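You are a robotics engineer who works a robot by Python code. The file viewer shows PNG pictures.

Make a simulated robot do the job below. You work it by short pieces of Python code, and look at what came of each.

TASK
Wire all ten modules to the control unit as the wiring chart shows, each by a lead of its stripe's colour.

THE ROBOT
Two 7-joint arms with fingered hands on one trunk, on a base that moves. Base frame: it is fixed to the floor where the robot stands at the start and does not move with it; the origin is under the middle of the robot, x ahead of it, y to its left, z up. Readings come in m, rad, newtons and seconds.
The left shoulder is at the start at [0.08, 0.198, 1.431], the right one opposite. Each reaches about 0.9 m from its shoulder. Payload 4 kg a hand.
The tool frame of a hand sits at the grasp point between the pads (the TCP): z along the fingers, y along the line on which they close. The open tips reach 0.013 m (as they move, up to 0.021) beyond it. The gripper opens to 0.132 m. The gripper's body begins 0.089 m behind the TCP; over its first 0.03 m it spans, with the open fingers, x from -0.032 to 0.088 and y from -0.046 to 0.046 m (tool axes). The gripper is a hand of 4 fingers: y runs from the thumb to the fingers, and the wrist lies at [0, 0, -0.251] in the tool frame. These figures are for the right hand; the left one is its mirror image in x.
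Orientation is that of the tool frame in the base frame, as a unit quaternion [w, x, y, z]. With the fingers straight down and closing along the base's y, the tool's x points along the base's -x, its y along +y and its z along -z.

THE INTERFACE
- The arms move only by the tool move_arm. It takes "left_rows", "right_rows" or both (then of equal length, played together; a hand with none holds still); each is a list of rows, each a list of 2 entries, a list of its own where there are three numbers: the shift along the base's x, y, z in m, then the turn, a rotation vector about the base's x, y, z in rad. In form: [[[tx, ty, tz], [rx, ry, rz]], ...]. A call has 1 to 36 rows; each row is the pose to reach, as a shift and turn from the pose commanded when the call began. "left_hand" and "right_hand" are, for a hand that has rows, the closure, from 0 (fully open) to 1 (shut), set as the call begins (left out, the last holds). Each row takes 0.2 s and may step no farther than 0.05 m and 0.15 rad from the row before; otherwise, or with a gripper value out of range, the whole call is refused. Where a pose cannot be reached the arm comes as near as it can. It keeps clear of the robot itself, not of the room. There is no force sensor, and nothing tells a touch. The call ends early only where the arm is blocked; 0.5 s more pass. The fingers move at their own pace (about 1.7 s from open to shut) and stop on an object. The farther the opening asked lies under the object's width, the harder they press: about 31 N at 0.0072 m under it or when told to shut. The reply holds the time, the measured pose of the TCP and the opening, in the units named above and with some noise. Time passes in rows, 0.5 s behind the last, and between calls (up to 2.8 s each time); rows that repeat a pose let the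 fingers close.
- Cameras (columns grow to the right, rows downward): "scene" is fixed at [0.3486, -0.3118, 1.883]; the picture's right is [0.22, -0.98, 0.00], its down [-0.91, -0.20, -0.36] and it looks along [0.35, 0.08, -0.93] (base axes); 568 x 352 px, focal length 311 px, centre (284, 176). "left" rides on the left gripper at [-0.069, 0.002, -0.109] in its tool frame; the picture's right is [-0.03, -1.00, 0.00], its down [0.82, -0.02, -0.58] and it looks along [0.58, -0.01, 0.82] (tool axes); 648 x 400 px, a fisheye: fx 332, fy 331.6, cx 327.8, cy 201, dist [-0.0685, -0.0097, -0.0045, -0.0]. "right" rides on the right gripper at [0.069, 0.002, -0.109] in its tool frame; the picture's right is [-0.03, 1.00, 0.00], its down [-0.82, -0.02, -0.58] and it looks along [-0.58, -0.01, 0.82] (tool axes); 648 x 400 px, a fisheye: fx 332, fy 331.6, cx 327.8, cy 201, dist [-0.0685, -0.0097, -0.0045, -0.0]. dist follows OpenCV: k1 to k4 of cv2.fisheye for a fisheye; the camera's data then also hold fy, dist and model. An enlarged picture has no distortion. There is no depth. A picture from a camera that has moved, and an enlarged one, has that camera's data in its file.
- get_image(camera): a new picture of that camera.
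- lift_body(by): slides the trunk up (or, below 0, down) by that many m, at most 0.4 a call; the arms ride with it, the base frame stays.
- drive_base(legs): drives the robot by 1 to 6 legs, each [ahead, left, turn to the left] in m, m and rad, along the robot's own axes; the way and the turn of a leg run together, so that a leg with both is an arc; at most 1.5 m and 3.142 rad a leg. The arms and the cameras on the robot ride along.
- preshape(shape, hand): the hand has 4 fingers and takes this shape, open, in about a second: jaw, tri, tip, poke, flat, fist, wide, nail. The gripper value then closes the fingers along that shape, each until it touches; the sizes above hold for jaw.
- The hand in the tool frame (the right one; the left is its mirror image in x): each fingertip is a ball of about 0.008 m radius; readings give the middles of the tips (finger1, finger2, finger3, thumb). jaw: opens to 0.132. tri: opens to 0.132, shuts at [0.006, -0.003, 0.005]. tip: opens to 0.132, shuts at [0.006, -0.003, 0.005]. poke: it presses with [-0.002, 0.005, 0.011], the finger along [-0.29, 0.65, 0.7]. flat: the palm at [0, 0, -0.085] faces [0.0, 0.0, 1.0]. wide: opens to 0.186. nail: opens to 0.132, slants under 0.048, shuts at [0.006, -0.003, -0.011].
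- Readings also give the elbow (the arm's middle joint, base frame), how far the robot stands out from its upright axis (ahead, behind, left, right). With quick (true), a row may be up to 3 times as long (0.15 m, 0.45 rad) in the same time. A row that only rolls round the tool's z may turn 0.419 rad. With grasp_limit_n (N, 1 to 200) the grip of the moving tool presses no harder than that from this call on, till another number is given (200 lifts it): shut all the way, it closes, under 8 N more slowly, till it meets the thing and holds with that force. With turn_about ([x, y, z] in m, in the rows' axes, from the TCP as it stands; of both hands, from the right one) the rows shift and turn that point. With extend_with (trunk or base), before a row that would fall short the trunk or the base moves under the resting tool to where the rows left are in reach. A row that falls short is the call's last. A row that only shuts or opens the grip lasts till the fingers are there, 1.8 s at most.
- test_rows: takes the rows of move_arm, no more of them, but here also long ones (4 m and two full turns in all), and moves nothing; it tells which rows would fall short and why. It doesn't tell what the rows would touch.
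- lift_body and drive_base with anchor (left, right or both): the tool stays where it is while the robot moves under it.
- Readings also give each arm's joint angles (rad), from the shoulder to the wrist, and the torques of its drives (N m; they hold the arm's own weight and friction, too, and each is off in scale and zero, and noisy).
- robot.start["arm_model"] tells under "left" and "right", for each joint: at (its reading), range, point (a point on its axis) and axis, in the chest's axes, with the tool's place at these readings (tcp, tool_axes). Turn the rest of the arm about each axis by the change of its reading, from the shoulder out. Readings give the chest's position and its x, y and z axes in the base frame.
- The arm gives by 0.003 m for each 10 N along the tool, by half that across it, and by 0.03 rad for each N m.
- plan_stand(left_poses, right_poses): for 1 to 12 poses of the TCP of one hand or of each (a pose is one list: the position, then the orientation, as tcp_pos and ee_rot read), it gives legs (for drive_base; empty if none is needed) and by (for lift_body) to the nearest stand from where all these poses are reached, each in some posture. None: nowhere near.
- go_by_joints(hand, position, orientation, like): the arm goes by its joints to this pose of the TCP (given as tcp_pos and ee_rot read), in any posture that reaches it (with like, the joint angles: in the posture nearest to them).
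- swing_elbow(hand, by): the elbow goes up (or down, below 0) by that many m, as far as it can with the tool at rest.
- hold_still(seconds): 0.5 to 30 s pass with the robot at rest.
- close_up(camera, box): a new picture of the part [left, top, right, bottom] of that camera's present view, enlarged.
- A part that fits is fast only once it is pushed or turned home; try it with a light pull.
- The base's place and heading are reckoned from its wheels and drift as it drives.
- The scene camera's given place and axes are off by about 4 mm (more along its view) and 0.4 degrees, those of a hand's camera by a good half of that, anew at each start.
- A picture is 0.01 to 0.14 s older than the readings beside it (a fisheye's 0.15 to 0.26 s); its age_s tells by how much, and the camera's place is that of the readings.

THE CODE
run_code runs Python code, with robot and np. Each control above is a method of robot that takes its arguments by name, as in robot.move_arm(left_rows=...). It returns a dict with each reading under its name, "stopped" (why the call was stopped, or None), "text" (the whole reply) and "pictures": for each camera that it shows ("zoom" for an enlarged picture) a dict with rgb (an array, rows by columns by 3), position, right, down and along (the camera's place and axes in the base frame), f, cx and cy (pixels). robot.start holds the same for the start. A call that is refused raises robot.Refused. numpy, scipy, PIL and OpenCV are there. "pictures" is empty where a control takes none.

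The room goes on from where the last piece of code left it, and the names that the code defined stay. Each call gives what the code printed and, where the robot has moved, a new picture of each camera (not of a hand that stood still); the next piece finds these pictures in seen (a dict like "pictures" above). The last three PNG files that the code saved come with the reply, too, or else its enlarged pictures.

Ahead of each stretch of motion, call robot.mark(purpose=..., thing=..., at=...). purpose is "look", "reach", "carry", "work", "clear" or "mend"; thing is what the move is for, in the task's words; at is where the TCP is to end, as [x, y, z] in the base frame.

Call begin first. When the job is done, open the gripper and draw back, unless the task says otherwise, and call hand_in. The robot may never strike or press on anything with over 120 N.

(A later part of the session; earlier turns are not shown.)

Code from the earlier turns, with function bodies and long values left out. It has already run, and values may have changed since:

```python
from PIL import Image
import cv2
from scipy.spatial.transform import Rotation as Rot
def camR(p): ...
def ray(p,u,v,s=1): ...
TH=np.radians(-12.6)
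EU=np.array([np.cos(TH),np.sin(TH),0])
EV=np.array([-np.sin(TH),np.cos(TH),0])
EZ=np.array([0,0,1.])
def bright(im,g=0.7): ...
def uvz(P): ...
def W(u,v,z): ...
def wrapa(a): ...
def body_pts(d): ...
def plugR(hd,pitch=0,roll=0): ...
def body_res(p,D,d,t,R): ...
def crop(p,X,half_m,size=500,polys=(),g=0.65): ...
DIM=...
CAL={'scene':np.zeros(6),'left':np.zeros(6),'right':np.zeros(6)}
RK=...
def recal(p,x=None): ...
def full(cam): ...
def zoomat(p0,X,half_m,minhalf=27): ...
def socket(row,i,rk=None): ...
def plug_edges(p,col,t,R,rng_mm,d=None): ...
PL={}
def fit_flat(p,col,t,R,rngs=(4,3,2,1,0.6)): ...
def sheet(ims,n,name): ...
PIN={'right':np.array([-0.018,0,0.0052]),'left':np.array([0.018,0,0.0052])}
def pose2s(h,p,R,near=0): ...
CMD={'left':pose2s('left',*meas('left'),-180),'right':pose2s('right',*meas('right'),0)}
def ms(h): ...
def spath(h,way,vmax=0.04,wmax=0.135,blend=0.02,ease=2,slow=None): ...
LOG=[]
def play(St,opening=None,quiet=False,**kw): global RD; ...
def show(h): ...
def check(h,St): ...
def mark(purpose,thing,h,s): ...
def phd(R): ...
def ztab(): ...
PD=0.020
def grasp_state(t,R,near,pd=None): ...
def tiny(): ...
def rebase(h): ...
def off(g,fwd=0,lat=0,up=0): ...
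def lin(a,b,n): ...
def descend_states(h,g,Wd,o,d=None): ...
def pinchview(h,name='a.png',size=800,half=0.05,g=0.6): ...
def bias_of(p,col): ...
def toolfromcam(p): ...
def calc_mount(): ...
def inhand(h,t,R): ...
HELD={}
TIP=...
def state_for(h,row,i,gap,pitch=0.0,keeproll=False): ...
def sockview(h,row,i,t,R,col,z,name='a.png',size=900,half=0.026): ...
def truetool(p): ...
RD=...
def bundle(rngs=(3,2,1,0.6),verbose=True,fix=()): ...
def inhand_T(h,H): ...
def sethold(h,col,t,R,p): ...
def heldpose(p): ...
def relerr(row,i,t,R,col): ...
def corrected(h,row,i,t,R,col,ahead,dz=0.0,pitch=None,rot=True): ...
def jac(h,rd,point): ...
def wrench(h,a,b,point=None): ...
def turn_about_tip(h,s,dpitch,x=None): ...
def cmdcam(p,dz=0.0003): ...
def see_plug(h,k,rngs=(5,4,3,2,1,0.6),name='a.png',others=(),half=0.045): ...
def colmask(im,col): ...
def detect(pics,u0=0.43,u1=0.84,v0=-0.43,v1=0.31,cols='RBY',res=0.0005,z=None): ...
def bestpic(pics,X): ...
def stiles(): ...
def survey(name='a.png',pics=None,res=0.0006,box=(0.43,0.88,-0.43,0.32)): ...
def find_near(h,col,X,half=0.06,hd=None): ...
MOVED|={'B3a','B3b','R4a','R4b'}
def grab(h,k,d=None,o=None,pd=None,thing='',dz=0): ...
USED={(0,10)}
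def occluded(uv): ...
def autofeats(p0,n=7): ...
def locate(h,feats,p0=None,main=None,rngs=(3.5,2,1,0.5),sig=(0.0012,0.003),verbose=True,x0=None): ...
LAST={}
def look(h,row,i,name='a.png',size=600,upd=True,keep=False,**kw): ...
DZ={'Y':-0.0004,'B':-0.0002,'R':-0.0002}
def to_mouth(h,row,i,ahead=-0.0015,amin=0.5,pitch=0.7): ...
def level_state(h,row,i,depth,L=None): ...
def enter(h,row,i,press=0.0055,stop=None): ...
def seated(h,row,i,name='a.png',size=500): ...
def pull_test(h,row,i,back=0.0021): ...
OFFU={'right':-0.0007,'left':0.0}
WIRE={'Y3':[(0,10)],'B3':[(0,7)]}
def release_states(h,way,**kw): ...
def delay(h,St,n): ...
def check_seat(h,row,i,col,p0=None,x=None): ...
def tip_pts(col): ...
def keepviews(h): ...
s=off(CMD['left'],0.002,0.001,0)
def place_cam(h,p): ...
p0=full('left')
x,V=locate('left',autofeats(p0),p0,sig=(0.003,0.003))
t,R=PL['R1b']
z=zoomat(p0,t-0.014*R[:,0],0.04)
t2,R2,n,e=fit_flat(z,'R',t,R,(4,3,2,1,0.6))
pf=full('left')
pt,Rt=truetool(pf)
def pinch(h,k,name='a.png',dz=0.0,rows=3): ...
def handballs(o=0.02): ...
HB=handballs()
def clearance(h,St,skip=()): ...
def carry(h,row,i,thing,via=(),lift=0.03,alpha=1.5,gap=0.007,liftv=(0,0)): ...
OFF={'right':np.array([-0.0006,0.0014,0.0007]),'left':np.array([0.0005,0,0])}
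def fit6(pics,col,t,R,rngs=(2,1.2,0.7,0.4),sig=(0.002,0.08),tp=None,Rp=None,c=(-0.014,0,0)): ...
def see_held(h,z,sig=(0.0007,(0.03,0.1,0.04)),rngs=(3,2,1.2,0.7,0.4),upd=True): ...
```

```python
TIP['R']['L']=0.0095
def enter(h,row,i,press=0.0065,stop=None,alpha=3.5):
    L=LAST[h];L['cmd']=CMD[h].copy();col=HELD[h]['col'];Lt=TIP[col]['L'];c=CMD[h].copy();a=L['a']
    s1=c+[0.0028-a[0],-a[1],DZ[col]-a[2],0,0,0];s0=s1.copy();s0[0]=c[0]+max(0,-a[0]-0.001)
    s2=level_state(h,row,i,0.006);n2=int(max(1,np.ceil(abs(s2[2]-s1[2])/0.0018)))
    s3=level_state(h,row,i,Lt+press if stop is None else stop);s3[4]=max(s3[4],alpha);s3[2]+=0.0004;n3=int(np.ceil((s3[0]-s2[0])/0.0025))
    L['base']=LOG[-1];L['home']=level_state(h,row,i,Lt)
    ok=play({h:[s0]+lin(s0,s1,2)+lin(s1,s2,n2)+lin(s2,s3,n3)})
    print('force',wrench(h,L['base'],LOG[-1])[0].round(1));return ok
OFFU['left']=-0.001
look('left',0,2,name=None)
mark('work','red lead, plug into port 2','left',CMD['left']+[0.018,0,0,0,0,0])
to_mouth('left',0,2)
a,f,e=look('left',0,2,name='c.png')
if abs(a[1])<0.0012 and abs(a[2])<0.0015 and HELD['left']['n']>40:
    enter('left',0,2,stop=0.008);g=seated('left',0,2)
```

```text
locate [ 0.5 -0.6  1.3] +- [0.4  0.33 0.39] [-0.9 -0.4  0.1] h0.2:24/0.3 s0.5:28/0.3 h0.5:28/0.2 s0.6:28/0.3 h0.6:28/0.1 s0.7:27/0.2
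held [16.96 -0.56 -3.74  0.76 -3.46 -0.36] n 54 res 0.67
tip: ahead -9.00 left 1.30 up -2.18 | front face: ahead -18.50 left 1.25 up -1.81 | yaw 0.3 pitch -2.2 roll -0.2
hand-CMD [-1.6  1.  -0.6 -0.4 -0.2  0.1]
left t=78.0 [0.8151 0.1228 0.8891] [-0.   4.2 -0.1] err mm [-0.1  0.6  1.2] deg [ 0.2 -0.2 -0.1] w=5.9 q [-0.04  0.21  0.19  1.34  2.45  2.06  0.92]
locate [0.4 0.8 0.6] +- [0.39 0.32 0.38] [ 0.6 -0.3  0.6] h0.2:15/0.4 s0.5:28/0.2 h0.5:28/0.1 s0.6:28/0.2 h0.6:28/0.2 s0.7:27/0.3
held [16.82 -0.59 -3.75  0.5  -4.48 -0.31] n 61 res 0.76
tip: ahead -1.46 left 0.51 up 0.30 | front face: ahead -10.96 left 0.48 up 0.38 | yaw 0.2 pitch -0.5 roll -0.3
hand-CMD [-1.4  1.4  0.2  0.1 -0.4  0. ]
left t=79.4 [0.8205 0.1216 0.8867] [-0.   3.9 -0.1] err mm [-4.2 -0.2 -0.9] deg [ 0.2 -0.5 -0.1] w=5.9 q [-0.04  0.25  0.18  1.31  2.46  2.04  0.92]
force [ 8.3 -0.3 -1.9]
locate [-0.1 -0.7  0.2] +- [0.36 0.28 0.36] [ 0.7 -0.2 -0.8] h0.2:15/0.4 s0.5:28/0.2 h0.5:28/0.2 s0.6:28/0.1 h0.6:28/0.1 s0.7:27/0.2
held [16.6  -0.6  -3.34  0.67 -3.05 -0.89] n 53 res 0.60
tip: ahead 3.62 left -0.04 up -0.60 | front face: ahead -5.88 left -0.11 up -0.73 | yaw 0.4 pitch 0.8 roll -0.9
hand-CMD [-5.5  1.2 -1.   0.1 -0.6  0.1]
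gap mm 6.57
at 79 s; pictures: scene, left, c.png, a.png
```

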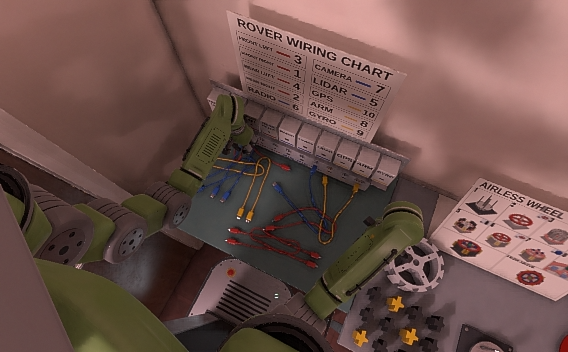

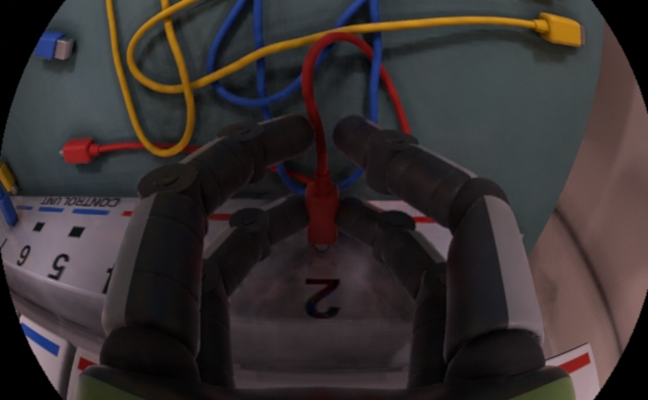

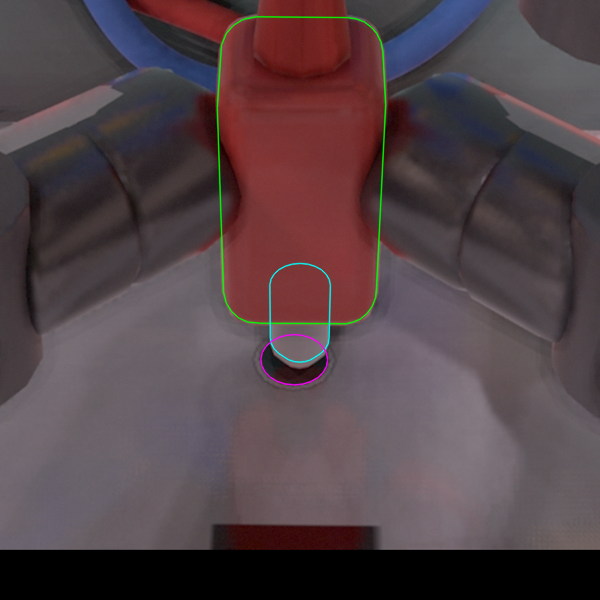

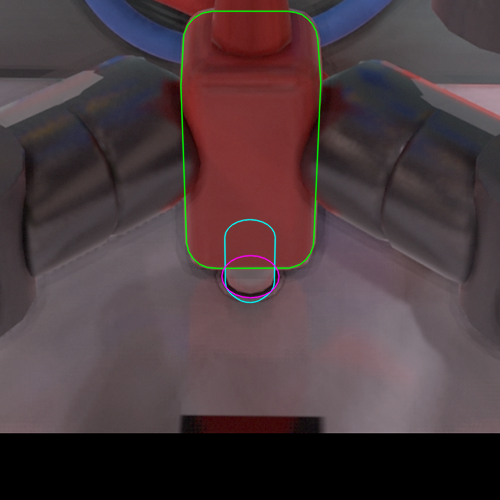

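```python
def press(h,row,i,d,dz=0.0003,name='a.png'):
    s=CMD[h]+[d,0,dz,0,0,0];play({h:lin(CMD[h],s,max(2,int(np.ceil(d/0.0025))))},quiet=True);print('force',wrench(h,LAST[h]['base'],LOG[-1])[0].round(1));return seated(h,row,i,name)
g=press('left',0,2,0.009,0.0006,None)
g2=press('left',0,2,0.003)
if g2<0.0012: pull_test('left',0,2)
```

```text
force [13.7 -0.6 -1.5]
locate [ 0.1 -0.3 -0.5] +- [0.64 0.49 0.58] [1.1 0.5 1. ] s0.5:28/0.2 h0.5:28/0.1 s0.6:28/0.2 h0.6:28/0.1 s0.7:27/0.2
held [15.9  -0.49 -3.88  0.3  -4.44 -1.25] n 54 res 0.53
tip: ahead 9.45 left 0.18 up -0.76 | front face: ahead -0.05 left 0.17 up -0.64 | yaw 0.1 pitch -0.8 roll -1.3
hand-CMD [-8.   1.4 -0.8  0.2 -0.7 -0.1]
gap mm 0.65
force [17.3 -1.3 -1.8]
locate [ 0.4  0.2 -0. ] +- [0.63 0.49 0.58] [ 0.1 -0.1  0.9] s0.5:28/0.2 h0.5:28/0.1 s0.6:28/0.3 h0.6:28/0.1 s0.7:27/0.2
held [15.18 -0.51 -3.96  0.33 -3.79 -1.41] n 54 res 0.74
tip: ahead 9.88 left 0.01 up -0.93 | front face: ahead 0.38 left -0.02 up -0.88 | yaw 0.2 pitch -0.3 roll -1.5
hand-CMD [-9.9  1.2 -1.2  0.2 -0.9 -0. ]
gap mm 0.46
locate [0.6 0.1 1.2] +- [0.64 0.49 0.59] [ 0.5  0.1 -0.1] s0.5:28/0.1 h0.5:28/0.2 s0.6:28/0.2 h0.6:28/0.2 s0.7:27/0.3
held [15.24 -0.63 -4.2   0.26 -5.24 -1.34] n 59 res 0.62
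tip: ahead 9.82 left -0.40 up -1.41 | front face: ahead 0.32 left -0.39 up -1.21 | yaw -0.1 pitch -1.2 roll -1.4
hand-CMD [ 0.9  1.  -1.4  0.1 -0.3 -0. ]
gap mm 0.83
pull force [-0.9 -0.6  0.4] hand moved mm -0.2
at 83 s; pictures: scene, left, a.png, b.png
```

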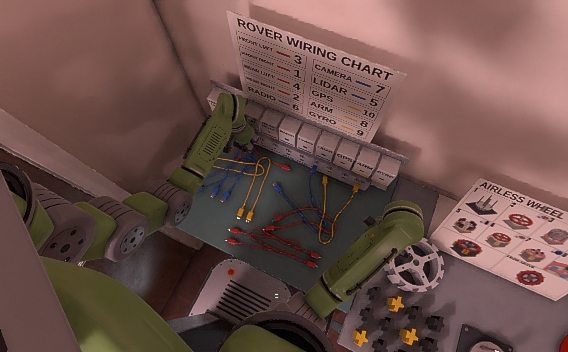

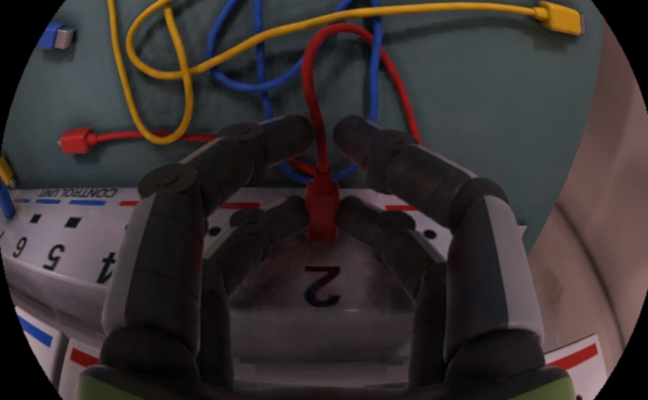

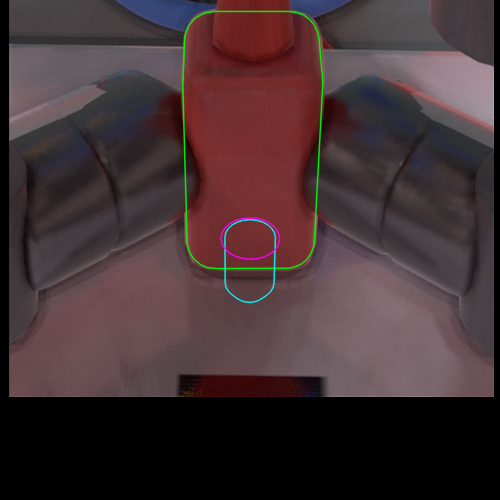

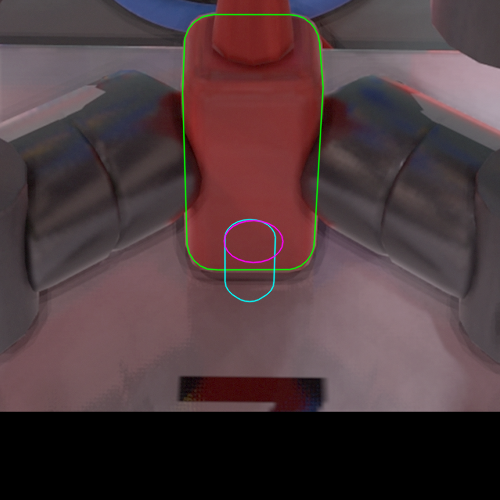

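```python
USED.add((0,2));WIRE['R1']=[(0,2)]
def pull_test(h,row,i,back=0.003):
    L=LAST[h];lag=CMD[h][0]-L['tp'][0]+OFFU[h];u0=L['tp'][0];base=L['base']
    s=CMD[h]+[-(lag+back),0,0,0,0,0];play({h:lin(CMD[h],s,3)},quiet=True);F_=wrench(h,base,LOG[-1])[0]
    g=seated(h,row,i,name='b.png',size=400);print('pull force',F_.round(1),'hand moved mm %.1f'%((LAST[h]['tp'][0]-u0)*1000));return g
C=survey('a.png')
```

```text
0 R [ 0.8053 -0.0533] -92 n 48 area 486
1 R [ 0.6186 -0.0891] 141 n 75 area 449
2 R [ 0.5774 -0.0757] 123 n 58 area 422
3 R [ 0.5699 -0.2717] -86 n 54 area 443
4 R [ 0.5388 -0.2722] -87 n 55 area 432
5 R [0.5222 0.0299] 107 n 55 area 432
6 R [0.488  0.0216] 105 n 55 area 428
7 B [ 0.8502 -0.1342] 1 n 45 area 211
8 B [ 0.7289 -0.038 ] 65 n 82 area 518
9 B [0.607  0.1431] 177 n 70 area 534
10 B [0.6077 0.1029] 174 n 66 area 517
11 B [0.5934 0.2008] 144 n 17 area 229
12 Y [ 0.8507 -0.2962] 0 n 35 area 230
13 Y [ 0.8337 -0.1815] 25 n 71 area 533
14 Y [ 0.5801 -0.0077] -175 n 68 area 509
15 Y [0.5774 0.0255] -174 n 62 area 517
at 83 s; pictures: a.png
```

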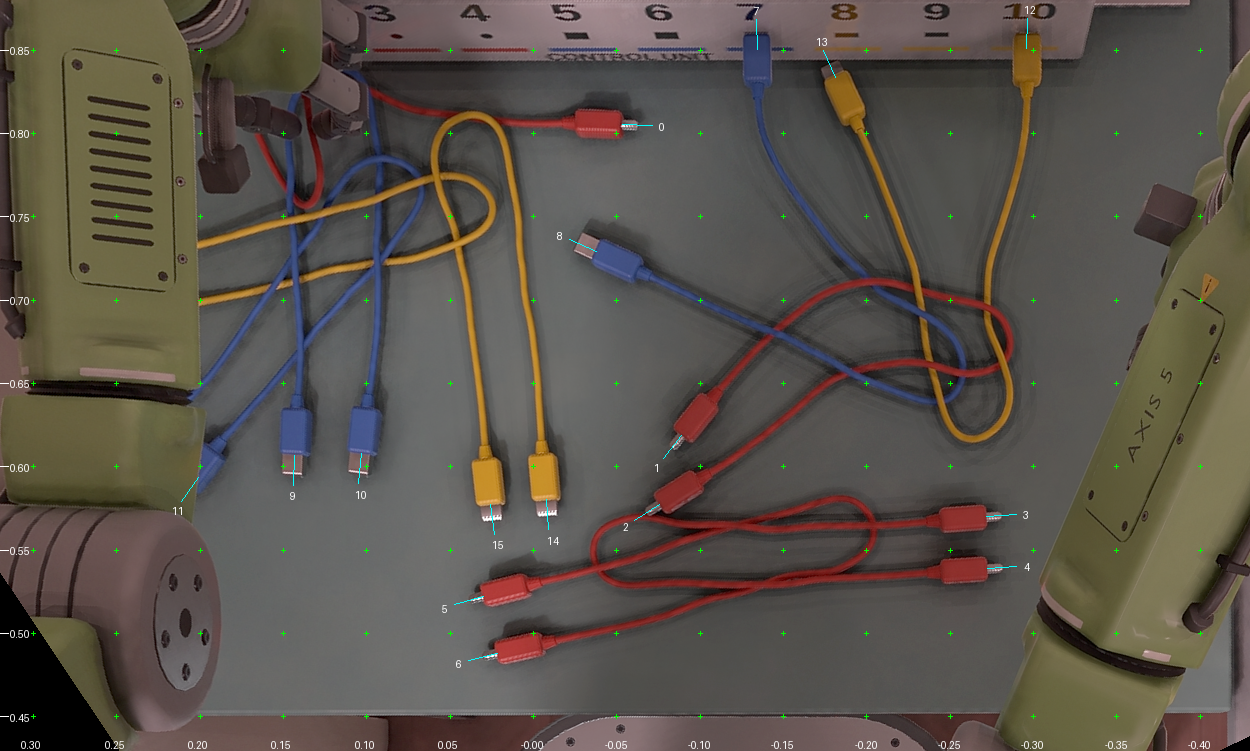

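```python
for k,j in dict(R1a=0,R4a=1,R4b=2,R3a=3,R3b=4,R2a=5,R2b=6,B3b=8,B2a=9,B2b=10,Y3a=13,Y2b=14,Y2a=15).items(): PL[k]=(C[j]['t'],C[j]['R']);MOVED.add(k)
MOVED|=set(PL)
HB=handballs(0.021)
for hd in(25,20,15,10):
    for al in(2.5,):
        g=grasp_state(*PL['Y3a'],0,0.022);g[3]=hd;g[4]=al;print(hd,g[:3],clearance('right',[g+[0,0,z,0,0,0] for z in np.arange(0,0.06,0.004)]))
print(check('left',spath('left',[[0.78,0.12,0.93,0,2,0],[0.75,-0.1,0.9,0,2,0],[0.829,-0.19,0.889,0,3,0]])))
pL=full('left');z=zoomat(pL,PL['Y1a'][0],0.06);Cn=detect([z],0.6,0.8,0.15,0.31,'Y');print([(uvz(c['t']),phd(c['R']),c['area']) for c in Cn]);tiny()
```

```text
25 [ 0.8137 -0.1908  0.8501] (-0.0005, 'rack', 0, 12)
20 [ 0.8137 -0.1908  0.8501] (-0.0003, (0, 7), 0, 3)
15 [ 0.8137 -0.1908  0.8501] (-0.0026, (0, 7), 2, 3)
10 [ 0.8137 -0.1908  0.8501] (-0.0038, (0, 7), 2, 3)
every row is in reach
left fingertips at the last pose, as now bent (base frame): [[0.729, -0.369, 0.887], [0.764, -0.377, 0.889], [0.769, -0.354, 0.889], [0.734, -0.347, 0.887]]
[(array([0.721 , 0.259 , 0.8466]), 99.99999999999999, 551.5), (array([0.6888, 0.2419, 0.8466]), 104.0, 548.75)]
at 83 s; pictures: scene
```

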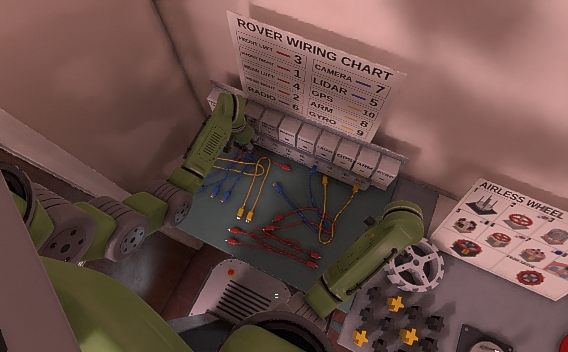

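```python
PL['Y1a']=(Cn[0]['t'],Cn[0]['R']);PL['Y1b']=(Cn[1]['t'],Cn[1]['R'])
def see_plug(h,k,rngs=(5,4,3,2,1,0.6),name='a.png',half=0.055,pd=None,o=None,size=700):
    p0=cmdcam(full(h));t,R=PL[k];t=np.r_[t[:2],ztab()+0.0065];z=cmdcam(zoomat(p0,t-0.028*R[:,0],half+0.005))
    t2,R2,n,e=fit_flat(z,k[0],t,R,rngs)
    if n<55:
        P=uvz(t);Cn=[c for c in detect([z],P[0]-.07,P[0]+.07,P[1]-.07,P[1]+.07,k[0]) if abs(wrapa(np.radians(phd(c['R'])-phd(R))))<0.9]
        if Cn:
            c=min(Cn,key=lambda c:np.linalg.norm(c['t']-t));o2=fit_flat(z,k[0],c['t'],c['R'],(3,2,1,0.6))
            if o2[2]>n: t2,R2,n,e=o2
    t6,R6,n6,e6,sd=fit6([z],k[0],t2,R2,(1.5,1,0.6,0.4),(0.003,0.15))
    print(k,h,np.round(uvz(t2)[:2],4),'hd',round(phd(R2),1),'moved',np.round(uvz(t2-t)[:2]*1000,1),'n',n,'res %.2f'%e,'| free dz %.1f'%((t6-t2-0.014*(R6[:,0]-R2[:,0]))[2]*1000),'ypr',np.round(Rot.from_matrix(R2.T@R6).as_euler('ZYX',degrees=True),1),n6)
    polys=[(t2+body_pts(DIM[k[0]])@R2.T,(0,255,0),True),(t2+tip_pts(k[0])@R2.T,(0,255,255),True)]
    a=np.linspace(0,2*np.pi,24);y=(o or DIM[k[0]]['W']+0.0075)/2+0.0084
    for xx in(0,-0.036):
        for s in(1,-1): polys.append((t2+np.c_[xx-(pd or PD)+0.0075*np.cos(a),s*y+0.0075*np.sin(a),a*0-0.0035]@R2.T,(255,255,255),False))
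    im=crop(z,t2-0.028*R2[:,0],half,size,polys)
    if name: Image.fromarray(im).save(name)
    PL[k]=(t2,R2);return t2,R2,n,z
g3=grasp_state(*PL['Y3a'],0,0.0245);g3[3]=23;g3[4]=3;g3=off(g3,0,-0.001)
print(clearance('right',[off(g3,-0.3*z,0,z) for z in np.arange(0,0.06,0.004)]))
g1=grasp_state(*PL['Y1a'],90)
StL=release_states('left',[[0.76,0.17,0.945,40,2.5,0],off(g1,0,0,0.075),off(g1,0,0,0.04)])
StR=spath('right',[[0.72,-0.25,0.95,40,3,0],off(g3,-0.02,0,0.06),off(g3,-0.014,0,0.045)])
print(len(StL),len(StR),clearance('left',StL[5:]),clearance('right',StR),check('left',StL)[:22],check('right',StR)[:22])
mark('reach','yellow lead, spare end under port 8 (to move it aside)','right',g3)
play({'left':StL,'right':StR},{'left':0.0235,'right':0.0215})
t,R,n,z=see_plug('right','Y3a',pd=0.0245,o=0.0215);t,R,n,z=see_plug('left','Y1a',name='b.png')
```

```text
(0.0032, 'rack', 0, 12)
19 9 (0.0347, 'rack', 0, 12) (0.0161, 'rack', 8, 12) every row is in reach
 every row is in reach

left t=87.4 [0.7233 0.2397 0.8899] [99.8  2.6  0.2] err mm [-1.2  0.4 -0.2] deg [-0.2  0.1  0.2] w=22.3 q [0.18 0.11 0.12 1.58 2.27 2.28 2.3 ]
right t=87.4 [ 0.7984 -0.1975  0.8954] [23.4  2.9 -0. ] err mm [-0.5  0.8  0.3] deg [ 0.4 -0.1 -0. ] w=20.9 q [-0.1   0.16  0.26  1.35  2.42  2.14  0.53]
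Y3a right [ 0.8343 -0.1842] hd 23.8 moved [ 0.6 -2.7] n 77 res 0.08 | free dz 0.9 ypr [-0.1  7.1 -0.1] 91
Y1a left [0.7224 0.2603] hd 101.2 moved [1.3 1.3] n 85 res 0.06 | free dz -0.5 ypr [-0.1  2.6 -0.6] 91
at 87 s; pictures: scene, right, left, a.png, b.png
```

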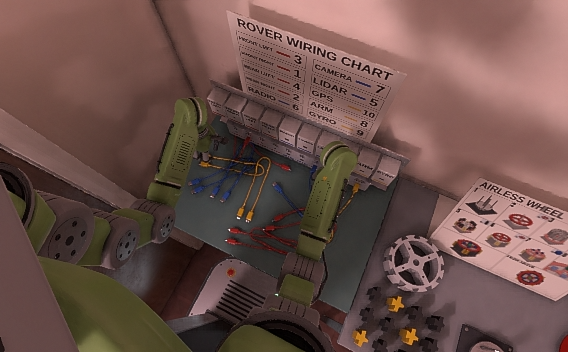

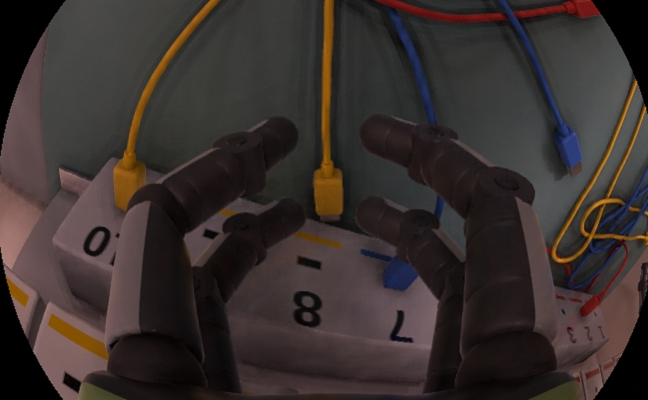

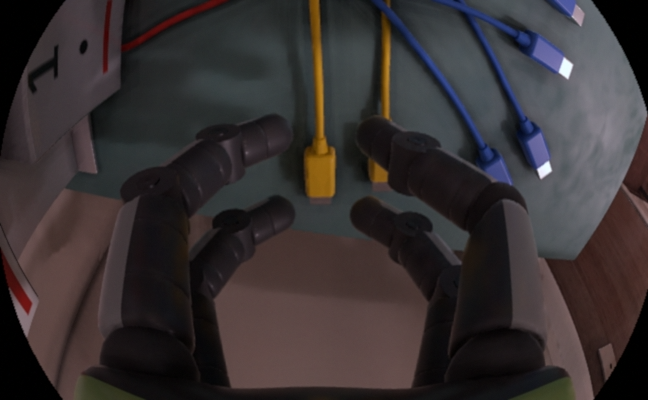

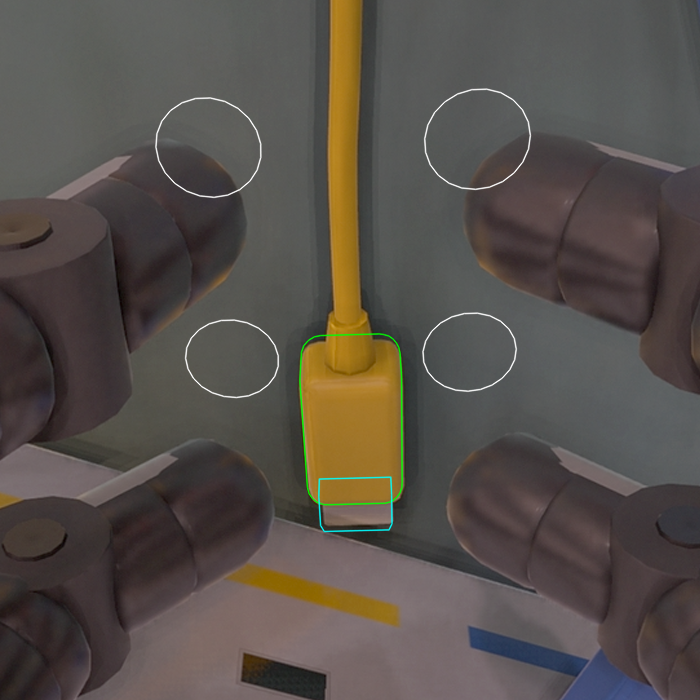

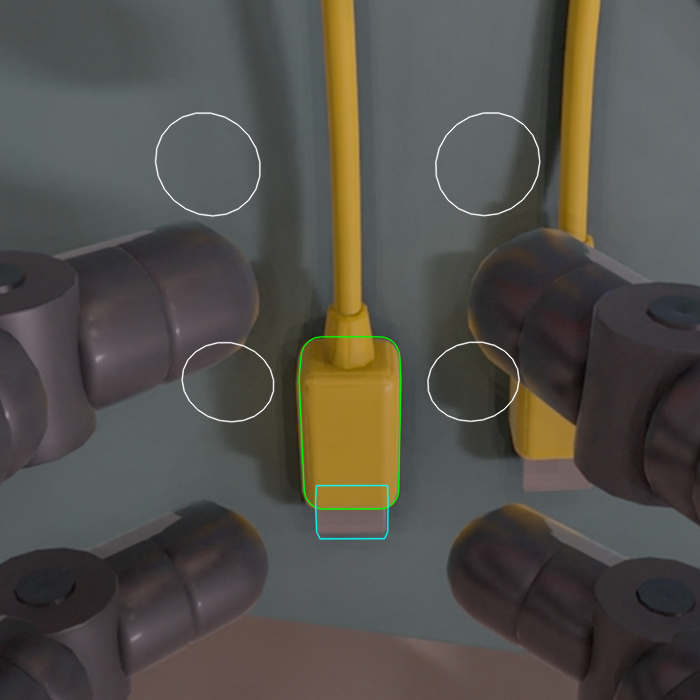

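```python
g3=grasp_state(*PL['Y3a'],0,0.0238);g3[4]=2.5;g3=off(g3,0,-0.0005)
St=spath('right',[off(g3,-0.005,0,0.016),g3],vmax=0.016,blend=0.005,ease=0,slow=(0.012,0.005));print(clearance('right',St))
play({'right':St})
pinch('right','Y3a')
```

```text
(0.0014, 'rack', 4, 12)
right t=88.8 [ 0.813  -0.1935  0.8503] [23.9  2.4 -0. ] err mm [0.3 0.8 0.1] deg [ 0.1 -0.1 -0. ] w=20.9 q [-0.11  0.27  0.15  1.2   2.54  1.92  0.64]
right t=89.9 [ 0.811  -0.1928  0.85  ] [24.   2.5  0.1] err mm [-1.8  1.4 -0.1] deg [0.2 0.  0.1] w=11.8 q [-0.11  0.27  0.15  1.2   2.54  1.91  0.64]
[[0.0184, 0.0083, 0.003], [-0.0175, 0.0147, 0.0034], [-0.0182, -0.0139, 0.0039], [0.0179, -0.0074, 0.0023]]
flat [25.37  1.49 -5.13  4.14 -2.55  0.1 ] 48
held [25.35  1.56 -5.14  4.64 -2.58  0.18] n 42 res 1.47
at 90 s; pictures: scene, right, a.png
```

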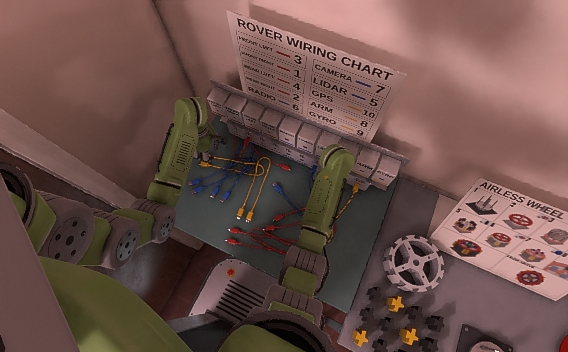

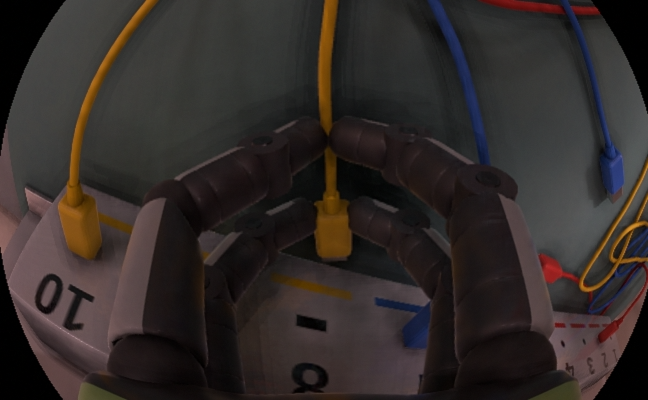

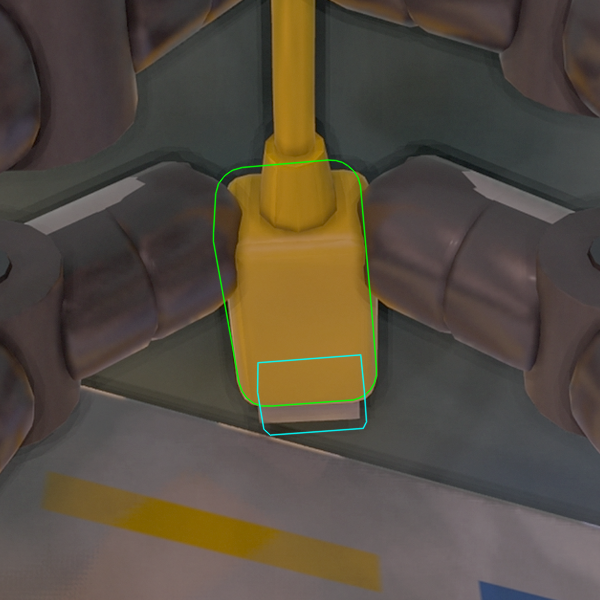

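```python
c=CMD['right'];dest=np.array([0.742,-0.372,c[2]+0.001,-48,2.5,0])
St=spath('right',[off(c,-0.025,0,0.008),[0.762,-0.235,0.885,5,2.5,0],[0.75,-0.33,0.885,-35,2.5,0],dest+[0,0,0.012,0,0,0],dest],vmax=0.025,blend=0.015,slow=(0.01,0.005));print(len(St),clearance('right',St))
mark('carry','yellow lead, spare end laid aside','right',dest)
play({'right':St})
p0=full('right');Image.fromarray(bright(p0['rgb'],0.6)).resize((972,600),Image.LANCZOS).save('a.png')
```

```text
14 (0.0099, 'rack', 0, 12)
right t=93.2 [ 0.741  -0.3715  0.8512] [-47.7   2.4  -0.1] err mm [-1.   0.5  0. ] deg [ 0.3 -0.1 -0.1] w=9.0 q [0.24 0.08 0.17 1.43 2.44 2.02 1.48]
at 93 s; pictures: scene, right, a.png
```

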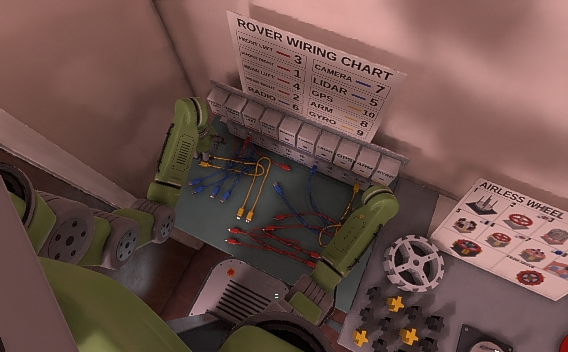

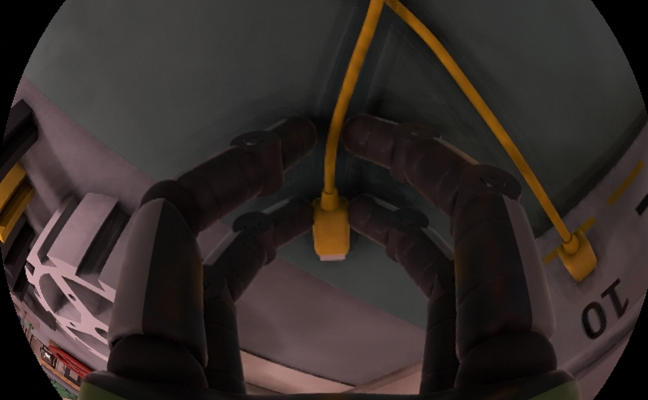

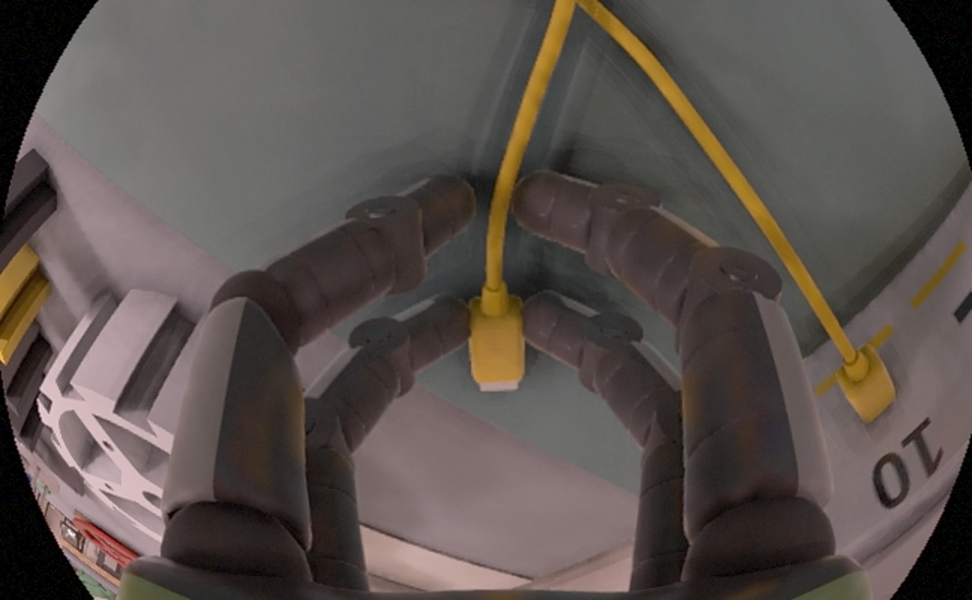

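```python
t,R=PL['Y1a'];tb,Rb=PL['Y1b'];d=(tb-0.008*Rb[:,0]-t)@R;print(d)
g=grasp_state(t,R,90);g[4]=1.5
c=CMD['right'];StR=np.r_[[c,c],spath('right',[c+[0,0,0.03,0,0,0],[0.62,-0.39,0.98,40,2.5,0]])]
StL=descend_states('left',g,0.016,0.0235,d[1])
mark('reach','yellow lead, plug for port 8','left',g)
play({'right':StR,'left':delay('left',StL,max(0,len(StR)-len(StL)))},{'right':0.0235})
t,R,n,z=see_plug('left','Y1a',name='b.png',half=0.04,size=500);e=(t-PD*R[:,0]-W(*CMD['left'][:3]))@R;print('plug from pinch',e*1000)
if abs(e[0])<0.003 and abs(e[1])<0.004 and n>50 and ms('left')[2]-CMD['left'][2]<0.0025: pinch('left','Y1a')
C=survey('c.png')
```

```text
[-0.0195  0.0361  0.    ]
right t=97.3 [ 0.6181 -0.3882  0.9801] [40.4  2.8 -0.1] err mm [-1.9  1.8  0.1] deg [ 0.4  0.3 -0.1] w=24.3 q [ 0.53 -0.52  0.88  1.64  2.1   2.62 -0.74]
left t=97.3 [0.7267 0.2414 0.8508] [101.5   1.5   0.2] err mm [-1.5  0.3  0.6] deg [ 0.3 -0.   0.2] w=22.3 q [0.19 0.16 0.04 1.48 2.41 2.09 2.44]
Y1a left [0.7224 0.2604] hd 100.9 moved [0.  0.1] n 78 res 0.08 | free dz -1.6 ypr [0.1 2.  0.3] 88
plug from pinch [ 0.0594  2.0049 -3.5   ]
left t=98.8 [0.7266 0.2413 0.8507] [101.5   1.5   0.2] err mm [-1.6  0.3  0.5] deg [ 0.3 -0.   0.2] w=7.5 q [0.19 0.16 0.04 1.49 2.41 2.09 2.44]
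[[-0.0177, 0.0125, 0.0052], [0.0181, 0.0151, 0.0054], [0.0171, -0.0148, 0.0061], [-0.0183, -0.0118, 0.0056]]
flat [19.73 -0.82 -4.16 -0.95 -1.23 -0.24] 68
held [20.57 -0.82 -5.45 -1.11 -4.22 -0.11] n 69 res 0.64
0 R [0.8474 0.1368] 4 n 20 area 236
1 R [ 0.8052 -0.0533] -92 n 49 area 496
2 R [ 0.6244 -0.0872] 127 n 79 area 438
3 R [ 0.5775 -0.0756] 123 n 62 area 428
4 R [ 0.5699 -0.2717] -86 n 54 area 444
5 R [ 0.5389 -0.2722] -87 n 53 area 428
6 R [0.5222 0.03  ] 106 n 58 area 433
7 R [0.4879 0.0217] 105 n 50 area 428
8 B [ 0.8501 -0.1343] 1 n 43 area 212
9 B [ 0.7281 -0.0401] 58 n 78 area 505
10 B [0.608  0.1029] 174 n 74 area 522
11 B [0.6072 0.1429] 178 n 68 area 534
12 B [0.6089 0.2337] 140 n 80 area 568
13 B [0.5882 0.2081] 142 n 90 area 569
14 Y [ 0.8504 -0.2968] 4 n 33 area 231
15 Y [ 0.7544 -0.3907] -60 n 39 area 550
16 Y [0.6843 0.2429] 107 n 49 area 552
17 Y [ 0.5801 -0.0078] -175 n 66 area 512
18 Y [0.5773 0.0255] -174 n 62 area 521
at 99 s; pictures: scene, right, left, b.png, a.png, c.png
```

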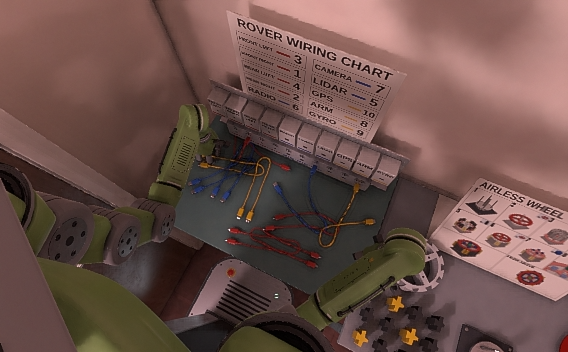

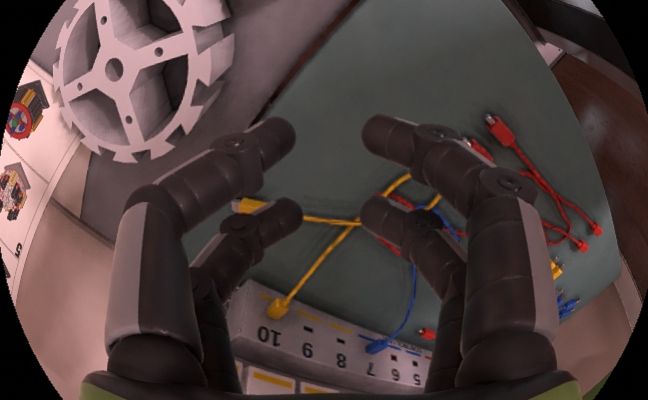

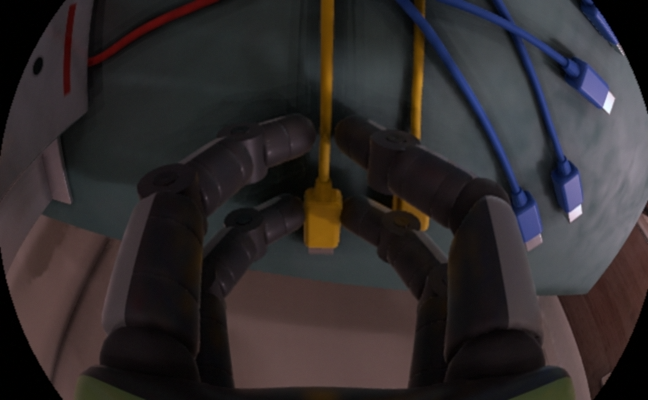

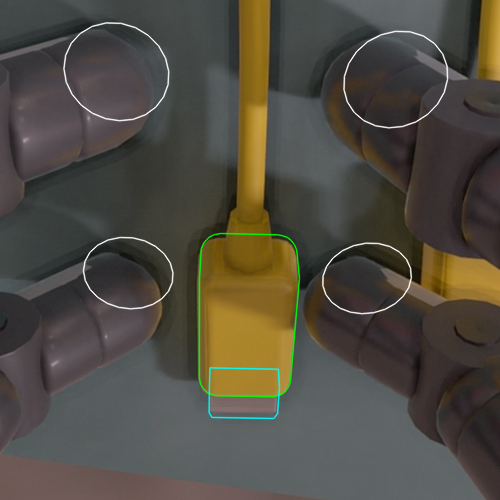

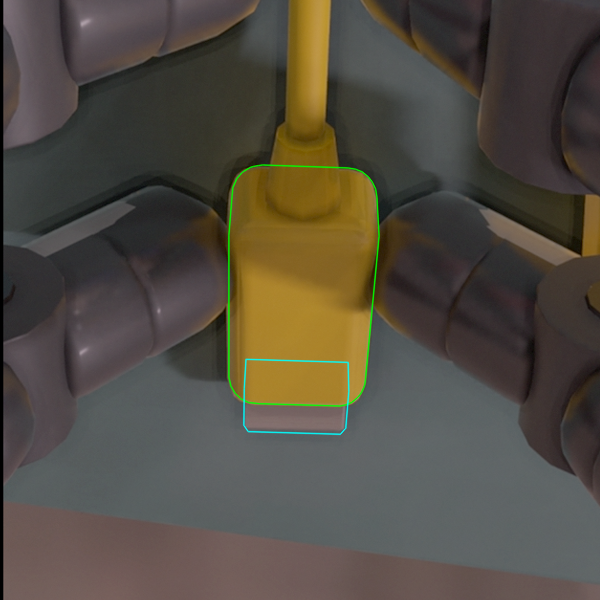

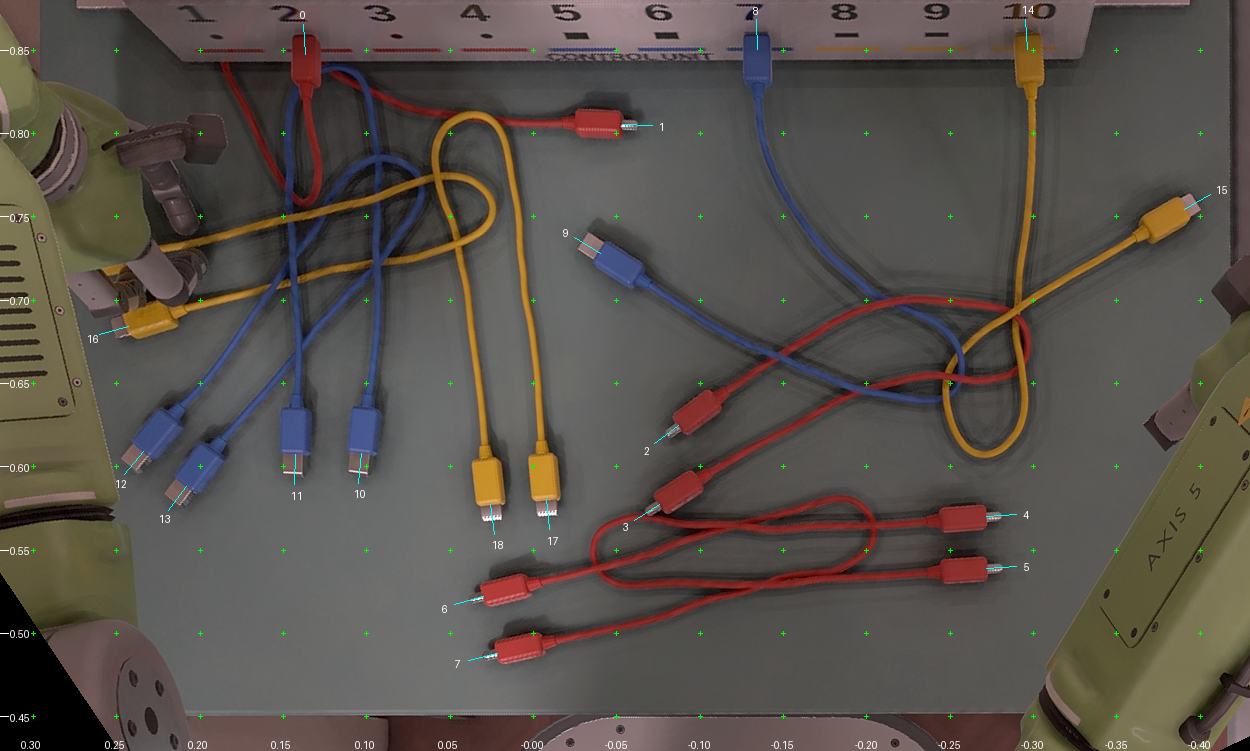

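```python
PL['Y3a']=(C[15]['t'],C[15]['R'])
ok=carry('left',0,8,'yellow lead, plug to port 8',via=[[0.755,0.14,0.95,55,1.5,0],[0.77,0.02,0.96,5,1.5,0],[0.765,-0.11,0.93,-8,1.5,0]],lift=0.04,liftv=(0.003,-0.012))
if ok: look('left',0,8,keep=True)
C=survey('c.png',res=0.00075)
```

```text
rows 25 clearance (0.0072, (0, 7), 24, 2)
left t=105.2 [ 0.8049 -0.1881  0.8906] [1.1 1.4 0.3] err mm [-0.6  1.1  0.5] deg [-0.2 -0.1  0.2] w=9.0 q [-0.64  0.75 -0.04  0.79  2.56  1.79  1.67]
locate [-0.5 -0.1  0.6] +- [0.41 0.28 0.41] [2.3 0.5 0.3] h0.8:28/0.2 s0.4:28/0.4 h0.4:24/0.3 s0.3:28/0.3 h0.3:24/0.3 s0.2:28/0.2
held [21.54 -1.2  -4.03 -1.49 -1.37  0.21] n 59 res 0.68
tip: ahead -7.50 left 1.02 up 1.06 | front face: ahead -16.50 left 1.08 up 1.09 | yaw -0.4 pitch -0.2 roll 0.7
hand-CMD [-0.9  1.4 -0.2  0.  -0.3  0.4]
0 R [0.8556 0.1364] 1 n 45 area 214
1 R [ 0.6243 -0.0869] 127 n 79 area 431
2 R [ 0.5773 -0.0757] 123 n 55 area 422
3 R [ 0.5699 -0.2716] -86 n 61 area 444
4 R [ 0.5389 -0.2721] -86 n 56 area 426
5 R [0.5223 0.0299] 106 n 51 area 432
6 R [0.488  0.0216] 104 n 50 area 428
7 B [0.6114 0.2349] 136 n 27 area 460
8 Y [ 0.8507 -0.2968] 4 n 33 area 230
9 Y [ 0.7542 -0.3908] -61 n 46 area 548
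10 Y [0.6981 0.2083] 102 n 52 area 610
11 Y [0.5682 0.004 ] -173 n 57 area 488
at 109 s; pictures: scene, left, a.png, c.png
```

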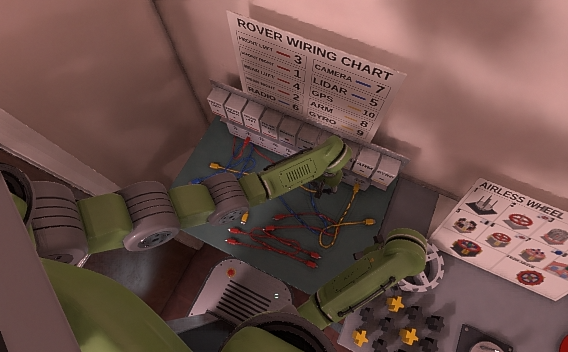

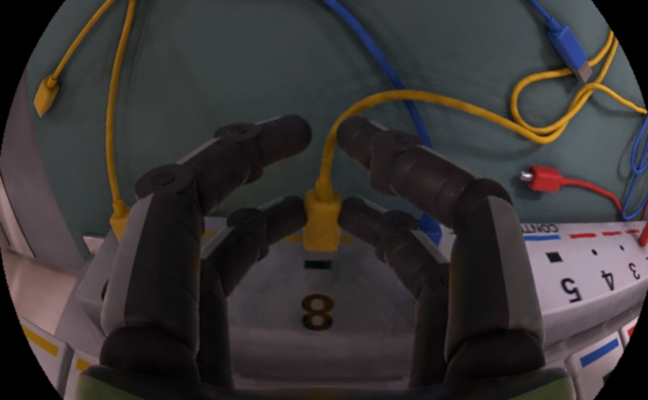

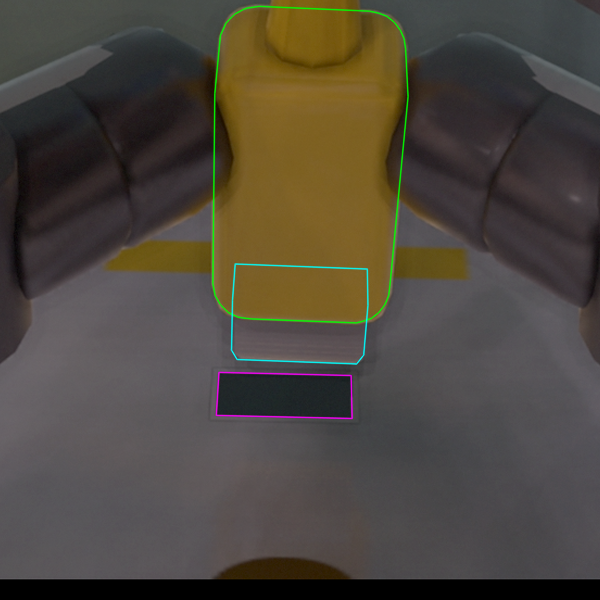

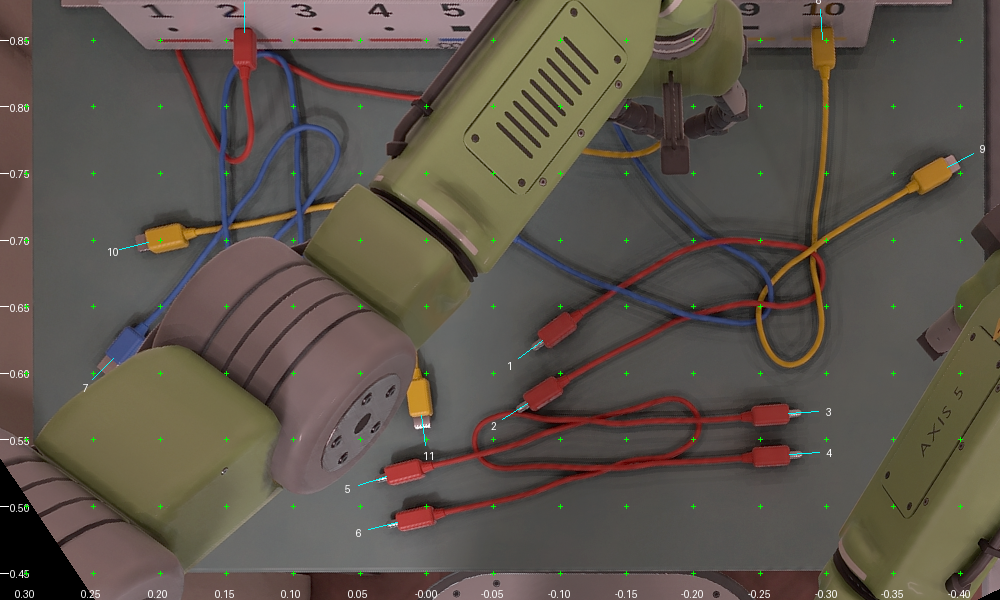

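```python
def plug_in(h,row,i,thing,fresh=True,amin=0.5,alpha=3.5):
    col=HELD[h]['col'];ims=[];Lt=TIP[col]['L']
    if fresh: look(h,row,i,name=None)
    a=LAST[h]['a']
    if HELD[h]['n']<38 or abs(a[1])>0.008 or abs(a[2])>0.012: print('CHECK first look');Image.fromarray(LAST[h]['im']).save('a.png');return False
    mark('work',thing,h,CMD[h]+[Lt-a[0],0,0,0,0,0])
    if a[0]<-0.003 or abs(a[1])>0.0012 or abs(a[2]-DZ[col])>0.0015:
        if not to_mouth(h,row,i,amin=amin): return False
        a,f,e=look(h,row,i,name=None,size=450)
    ims.append(cv2.resize(LAST[h]['im'],(450,450)));e=LAST[h]['e']
    if HELD[h]['n']<38 or abs(a[1])>0.0014 or abs(a[2]-DZ[col])>0.0018 or abs(e[0])>2.5 or abs(e[1])>13 or (col!='R' and abs(e[2])>2.5):
        print('CHECK at mouth');sheet(ims,1,'a.png');return False
    if not enter(h,row,i,press=0.0068,alpha=alpha): return False
    g=seated(h,row,i,name=None,size=450);ims.append(LAST[h]['im'])
    if 0.0011<g<0.005:
        g=press(h,row,i,min(g+0.0005,0.003),name=None);ims.append(cv2.resize(LAST[h]['im'],(450,450)))
    if g>0.0011: print('NOT HOME');sheet(ims,len(ims),'a.png');return False
    L=LAST[h];lag=CMD[h][0]-L['tp'][0]+OFFU[h];u0=L['tp'][0];base=L['base']
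    play({h:lin(CMD[h],CMD[h]+[-(lag+0.003),0,0,0,0,0],3)},quiet=True);F_=wrench(h,base,LOG[-1])[0]
    g=seated(h,row,i,name=None,size=450);ims.append(LAST[h]['im']);print('pull force',F_.round(1),'hand moved mm %.1f'%((LAST[h]['tp'][0]-u0)*1000))
    sheet(ims,len(ims),'a.png')
    if g<0.0013: USED.add((row,i));print('SEATED',row,i);return True
    print('CAME LOOSE');return False
if plug_in('left',0,8,'yellow lead, plug into port 8'): WIRE['Y1']=[(0,8)]
```

```text
locate [-0.5 -0.   0.7] +- [0.41 0.28 0.41] [2.1 0.2 0.4] h0.8:28/0.1 s0.4:28/0.3 h0.4:24/0.3 s0.3:28/0.3 h0.3:24/0.3 s0.2:28/0.2
held [21.61 -0.99 -3.85 -1.16 -1.02  0.4 ] n 57 res 0.63
tip: ahead -7.42 left 1.28 up 1.38 | front face: ahead -16.42 left 1.29 up 1.36 | yaw -0.0 pitch 0.2 roll 0.9
hand-CMD [-0.9  1.4 -0.2  0.  -0.3  0.3]
left t=113.5 [ 0.8107 -0.1895  0.8882] [ 1.3  1.7 -1. ] err mm [-0.7  1.   0.2] deg [-0.1 -0.3 -0.2] w=9.0 q [-0.63  0.76 -0.05  0.78  2.59  1.76  1.68]
locate [-0.  -0.4  0.1] +- [0.41 0.28 0.42] [0.7 0.3 2.3] h0.8:19/0.1 s0.4:28/0.3 h0.4:24/0.3 s0.3:28/0.4 h0.3:24/0.3 s0.2:28/0.4
held [21.57 -0.95 -3.7  -0.93 -0.8   0.65] n 56 res 0.54
tip: ahead -1.91 left 0.18 up 0.31 | front face: ahead -10.91 left 0.15 up 0.19 | yaw 0.2 pitch 0.8 roll -0.1
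hand-CMD [-1.3  1.6  0.4 -0.  -0.4 -0. ]
left t=116.8 [ 0.8235 -0.1879  0.8872] [ 1.2  2.8 -0.5] err mm [-5.7  2.6 -1. ] deg [-0.1 -0.7  0.3] w=9.0 q [-0.62  0.84 -0.09  0.68  2.62  1.66  1.72]
force [10.   1.2  1.4]
locate [-0.2 -0.4  0.1] +- [0.71 0.76 0.71] [1.1 0.5 0.3] s0.4:28/0.3 h0.4:24/0.2 s0.3:28/0.4 h0.3:24/0.2
held [20.61 -0.93 -3.89 -0.97 -1.12  0.5 ] n 59 res 0.74
tip: ahead 9.66 left -0.01 up -0.75 | front face: ahead 0.67 left -0.03 up -0.99 | yaw 0.1 pitch 1.6 roll 0.2
hand-CMD [-6.5  1.4 -1.  -0.1 -0.8  0.4]
gap mm 0.28
locate [ 0.5 -0.2  1.3] +- [0.72 0.76 0.71] [ 2.  -0.7  0.2] s0.4:28/0.3 h0.4:24/0.3 s0.3:28/0.3 h0.3:24/0.2
held [20.97 -1.13 -4.94 -1.15 -5.07  0.27] n 61 res 0.58
tip: ahead 9.63 left 0.14 up -1.45 | front face: ahead 0.63 left 0.15 up -1.17 | yaw -0.0 pitch -1.8 roll -0.1
hand-CMD [ 1.5  1.8 -0.4 -0.  -0.2  0.3]
gap mm 0.48
pull force [-4.5  1.4  3. ] hand moved mm -0.5
SEATED 0 8
at 118 s; pictures: scene, left, a.png
```

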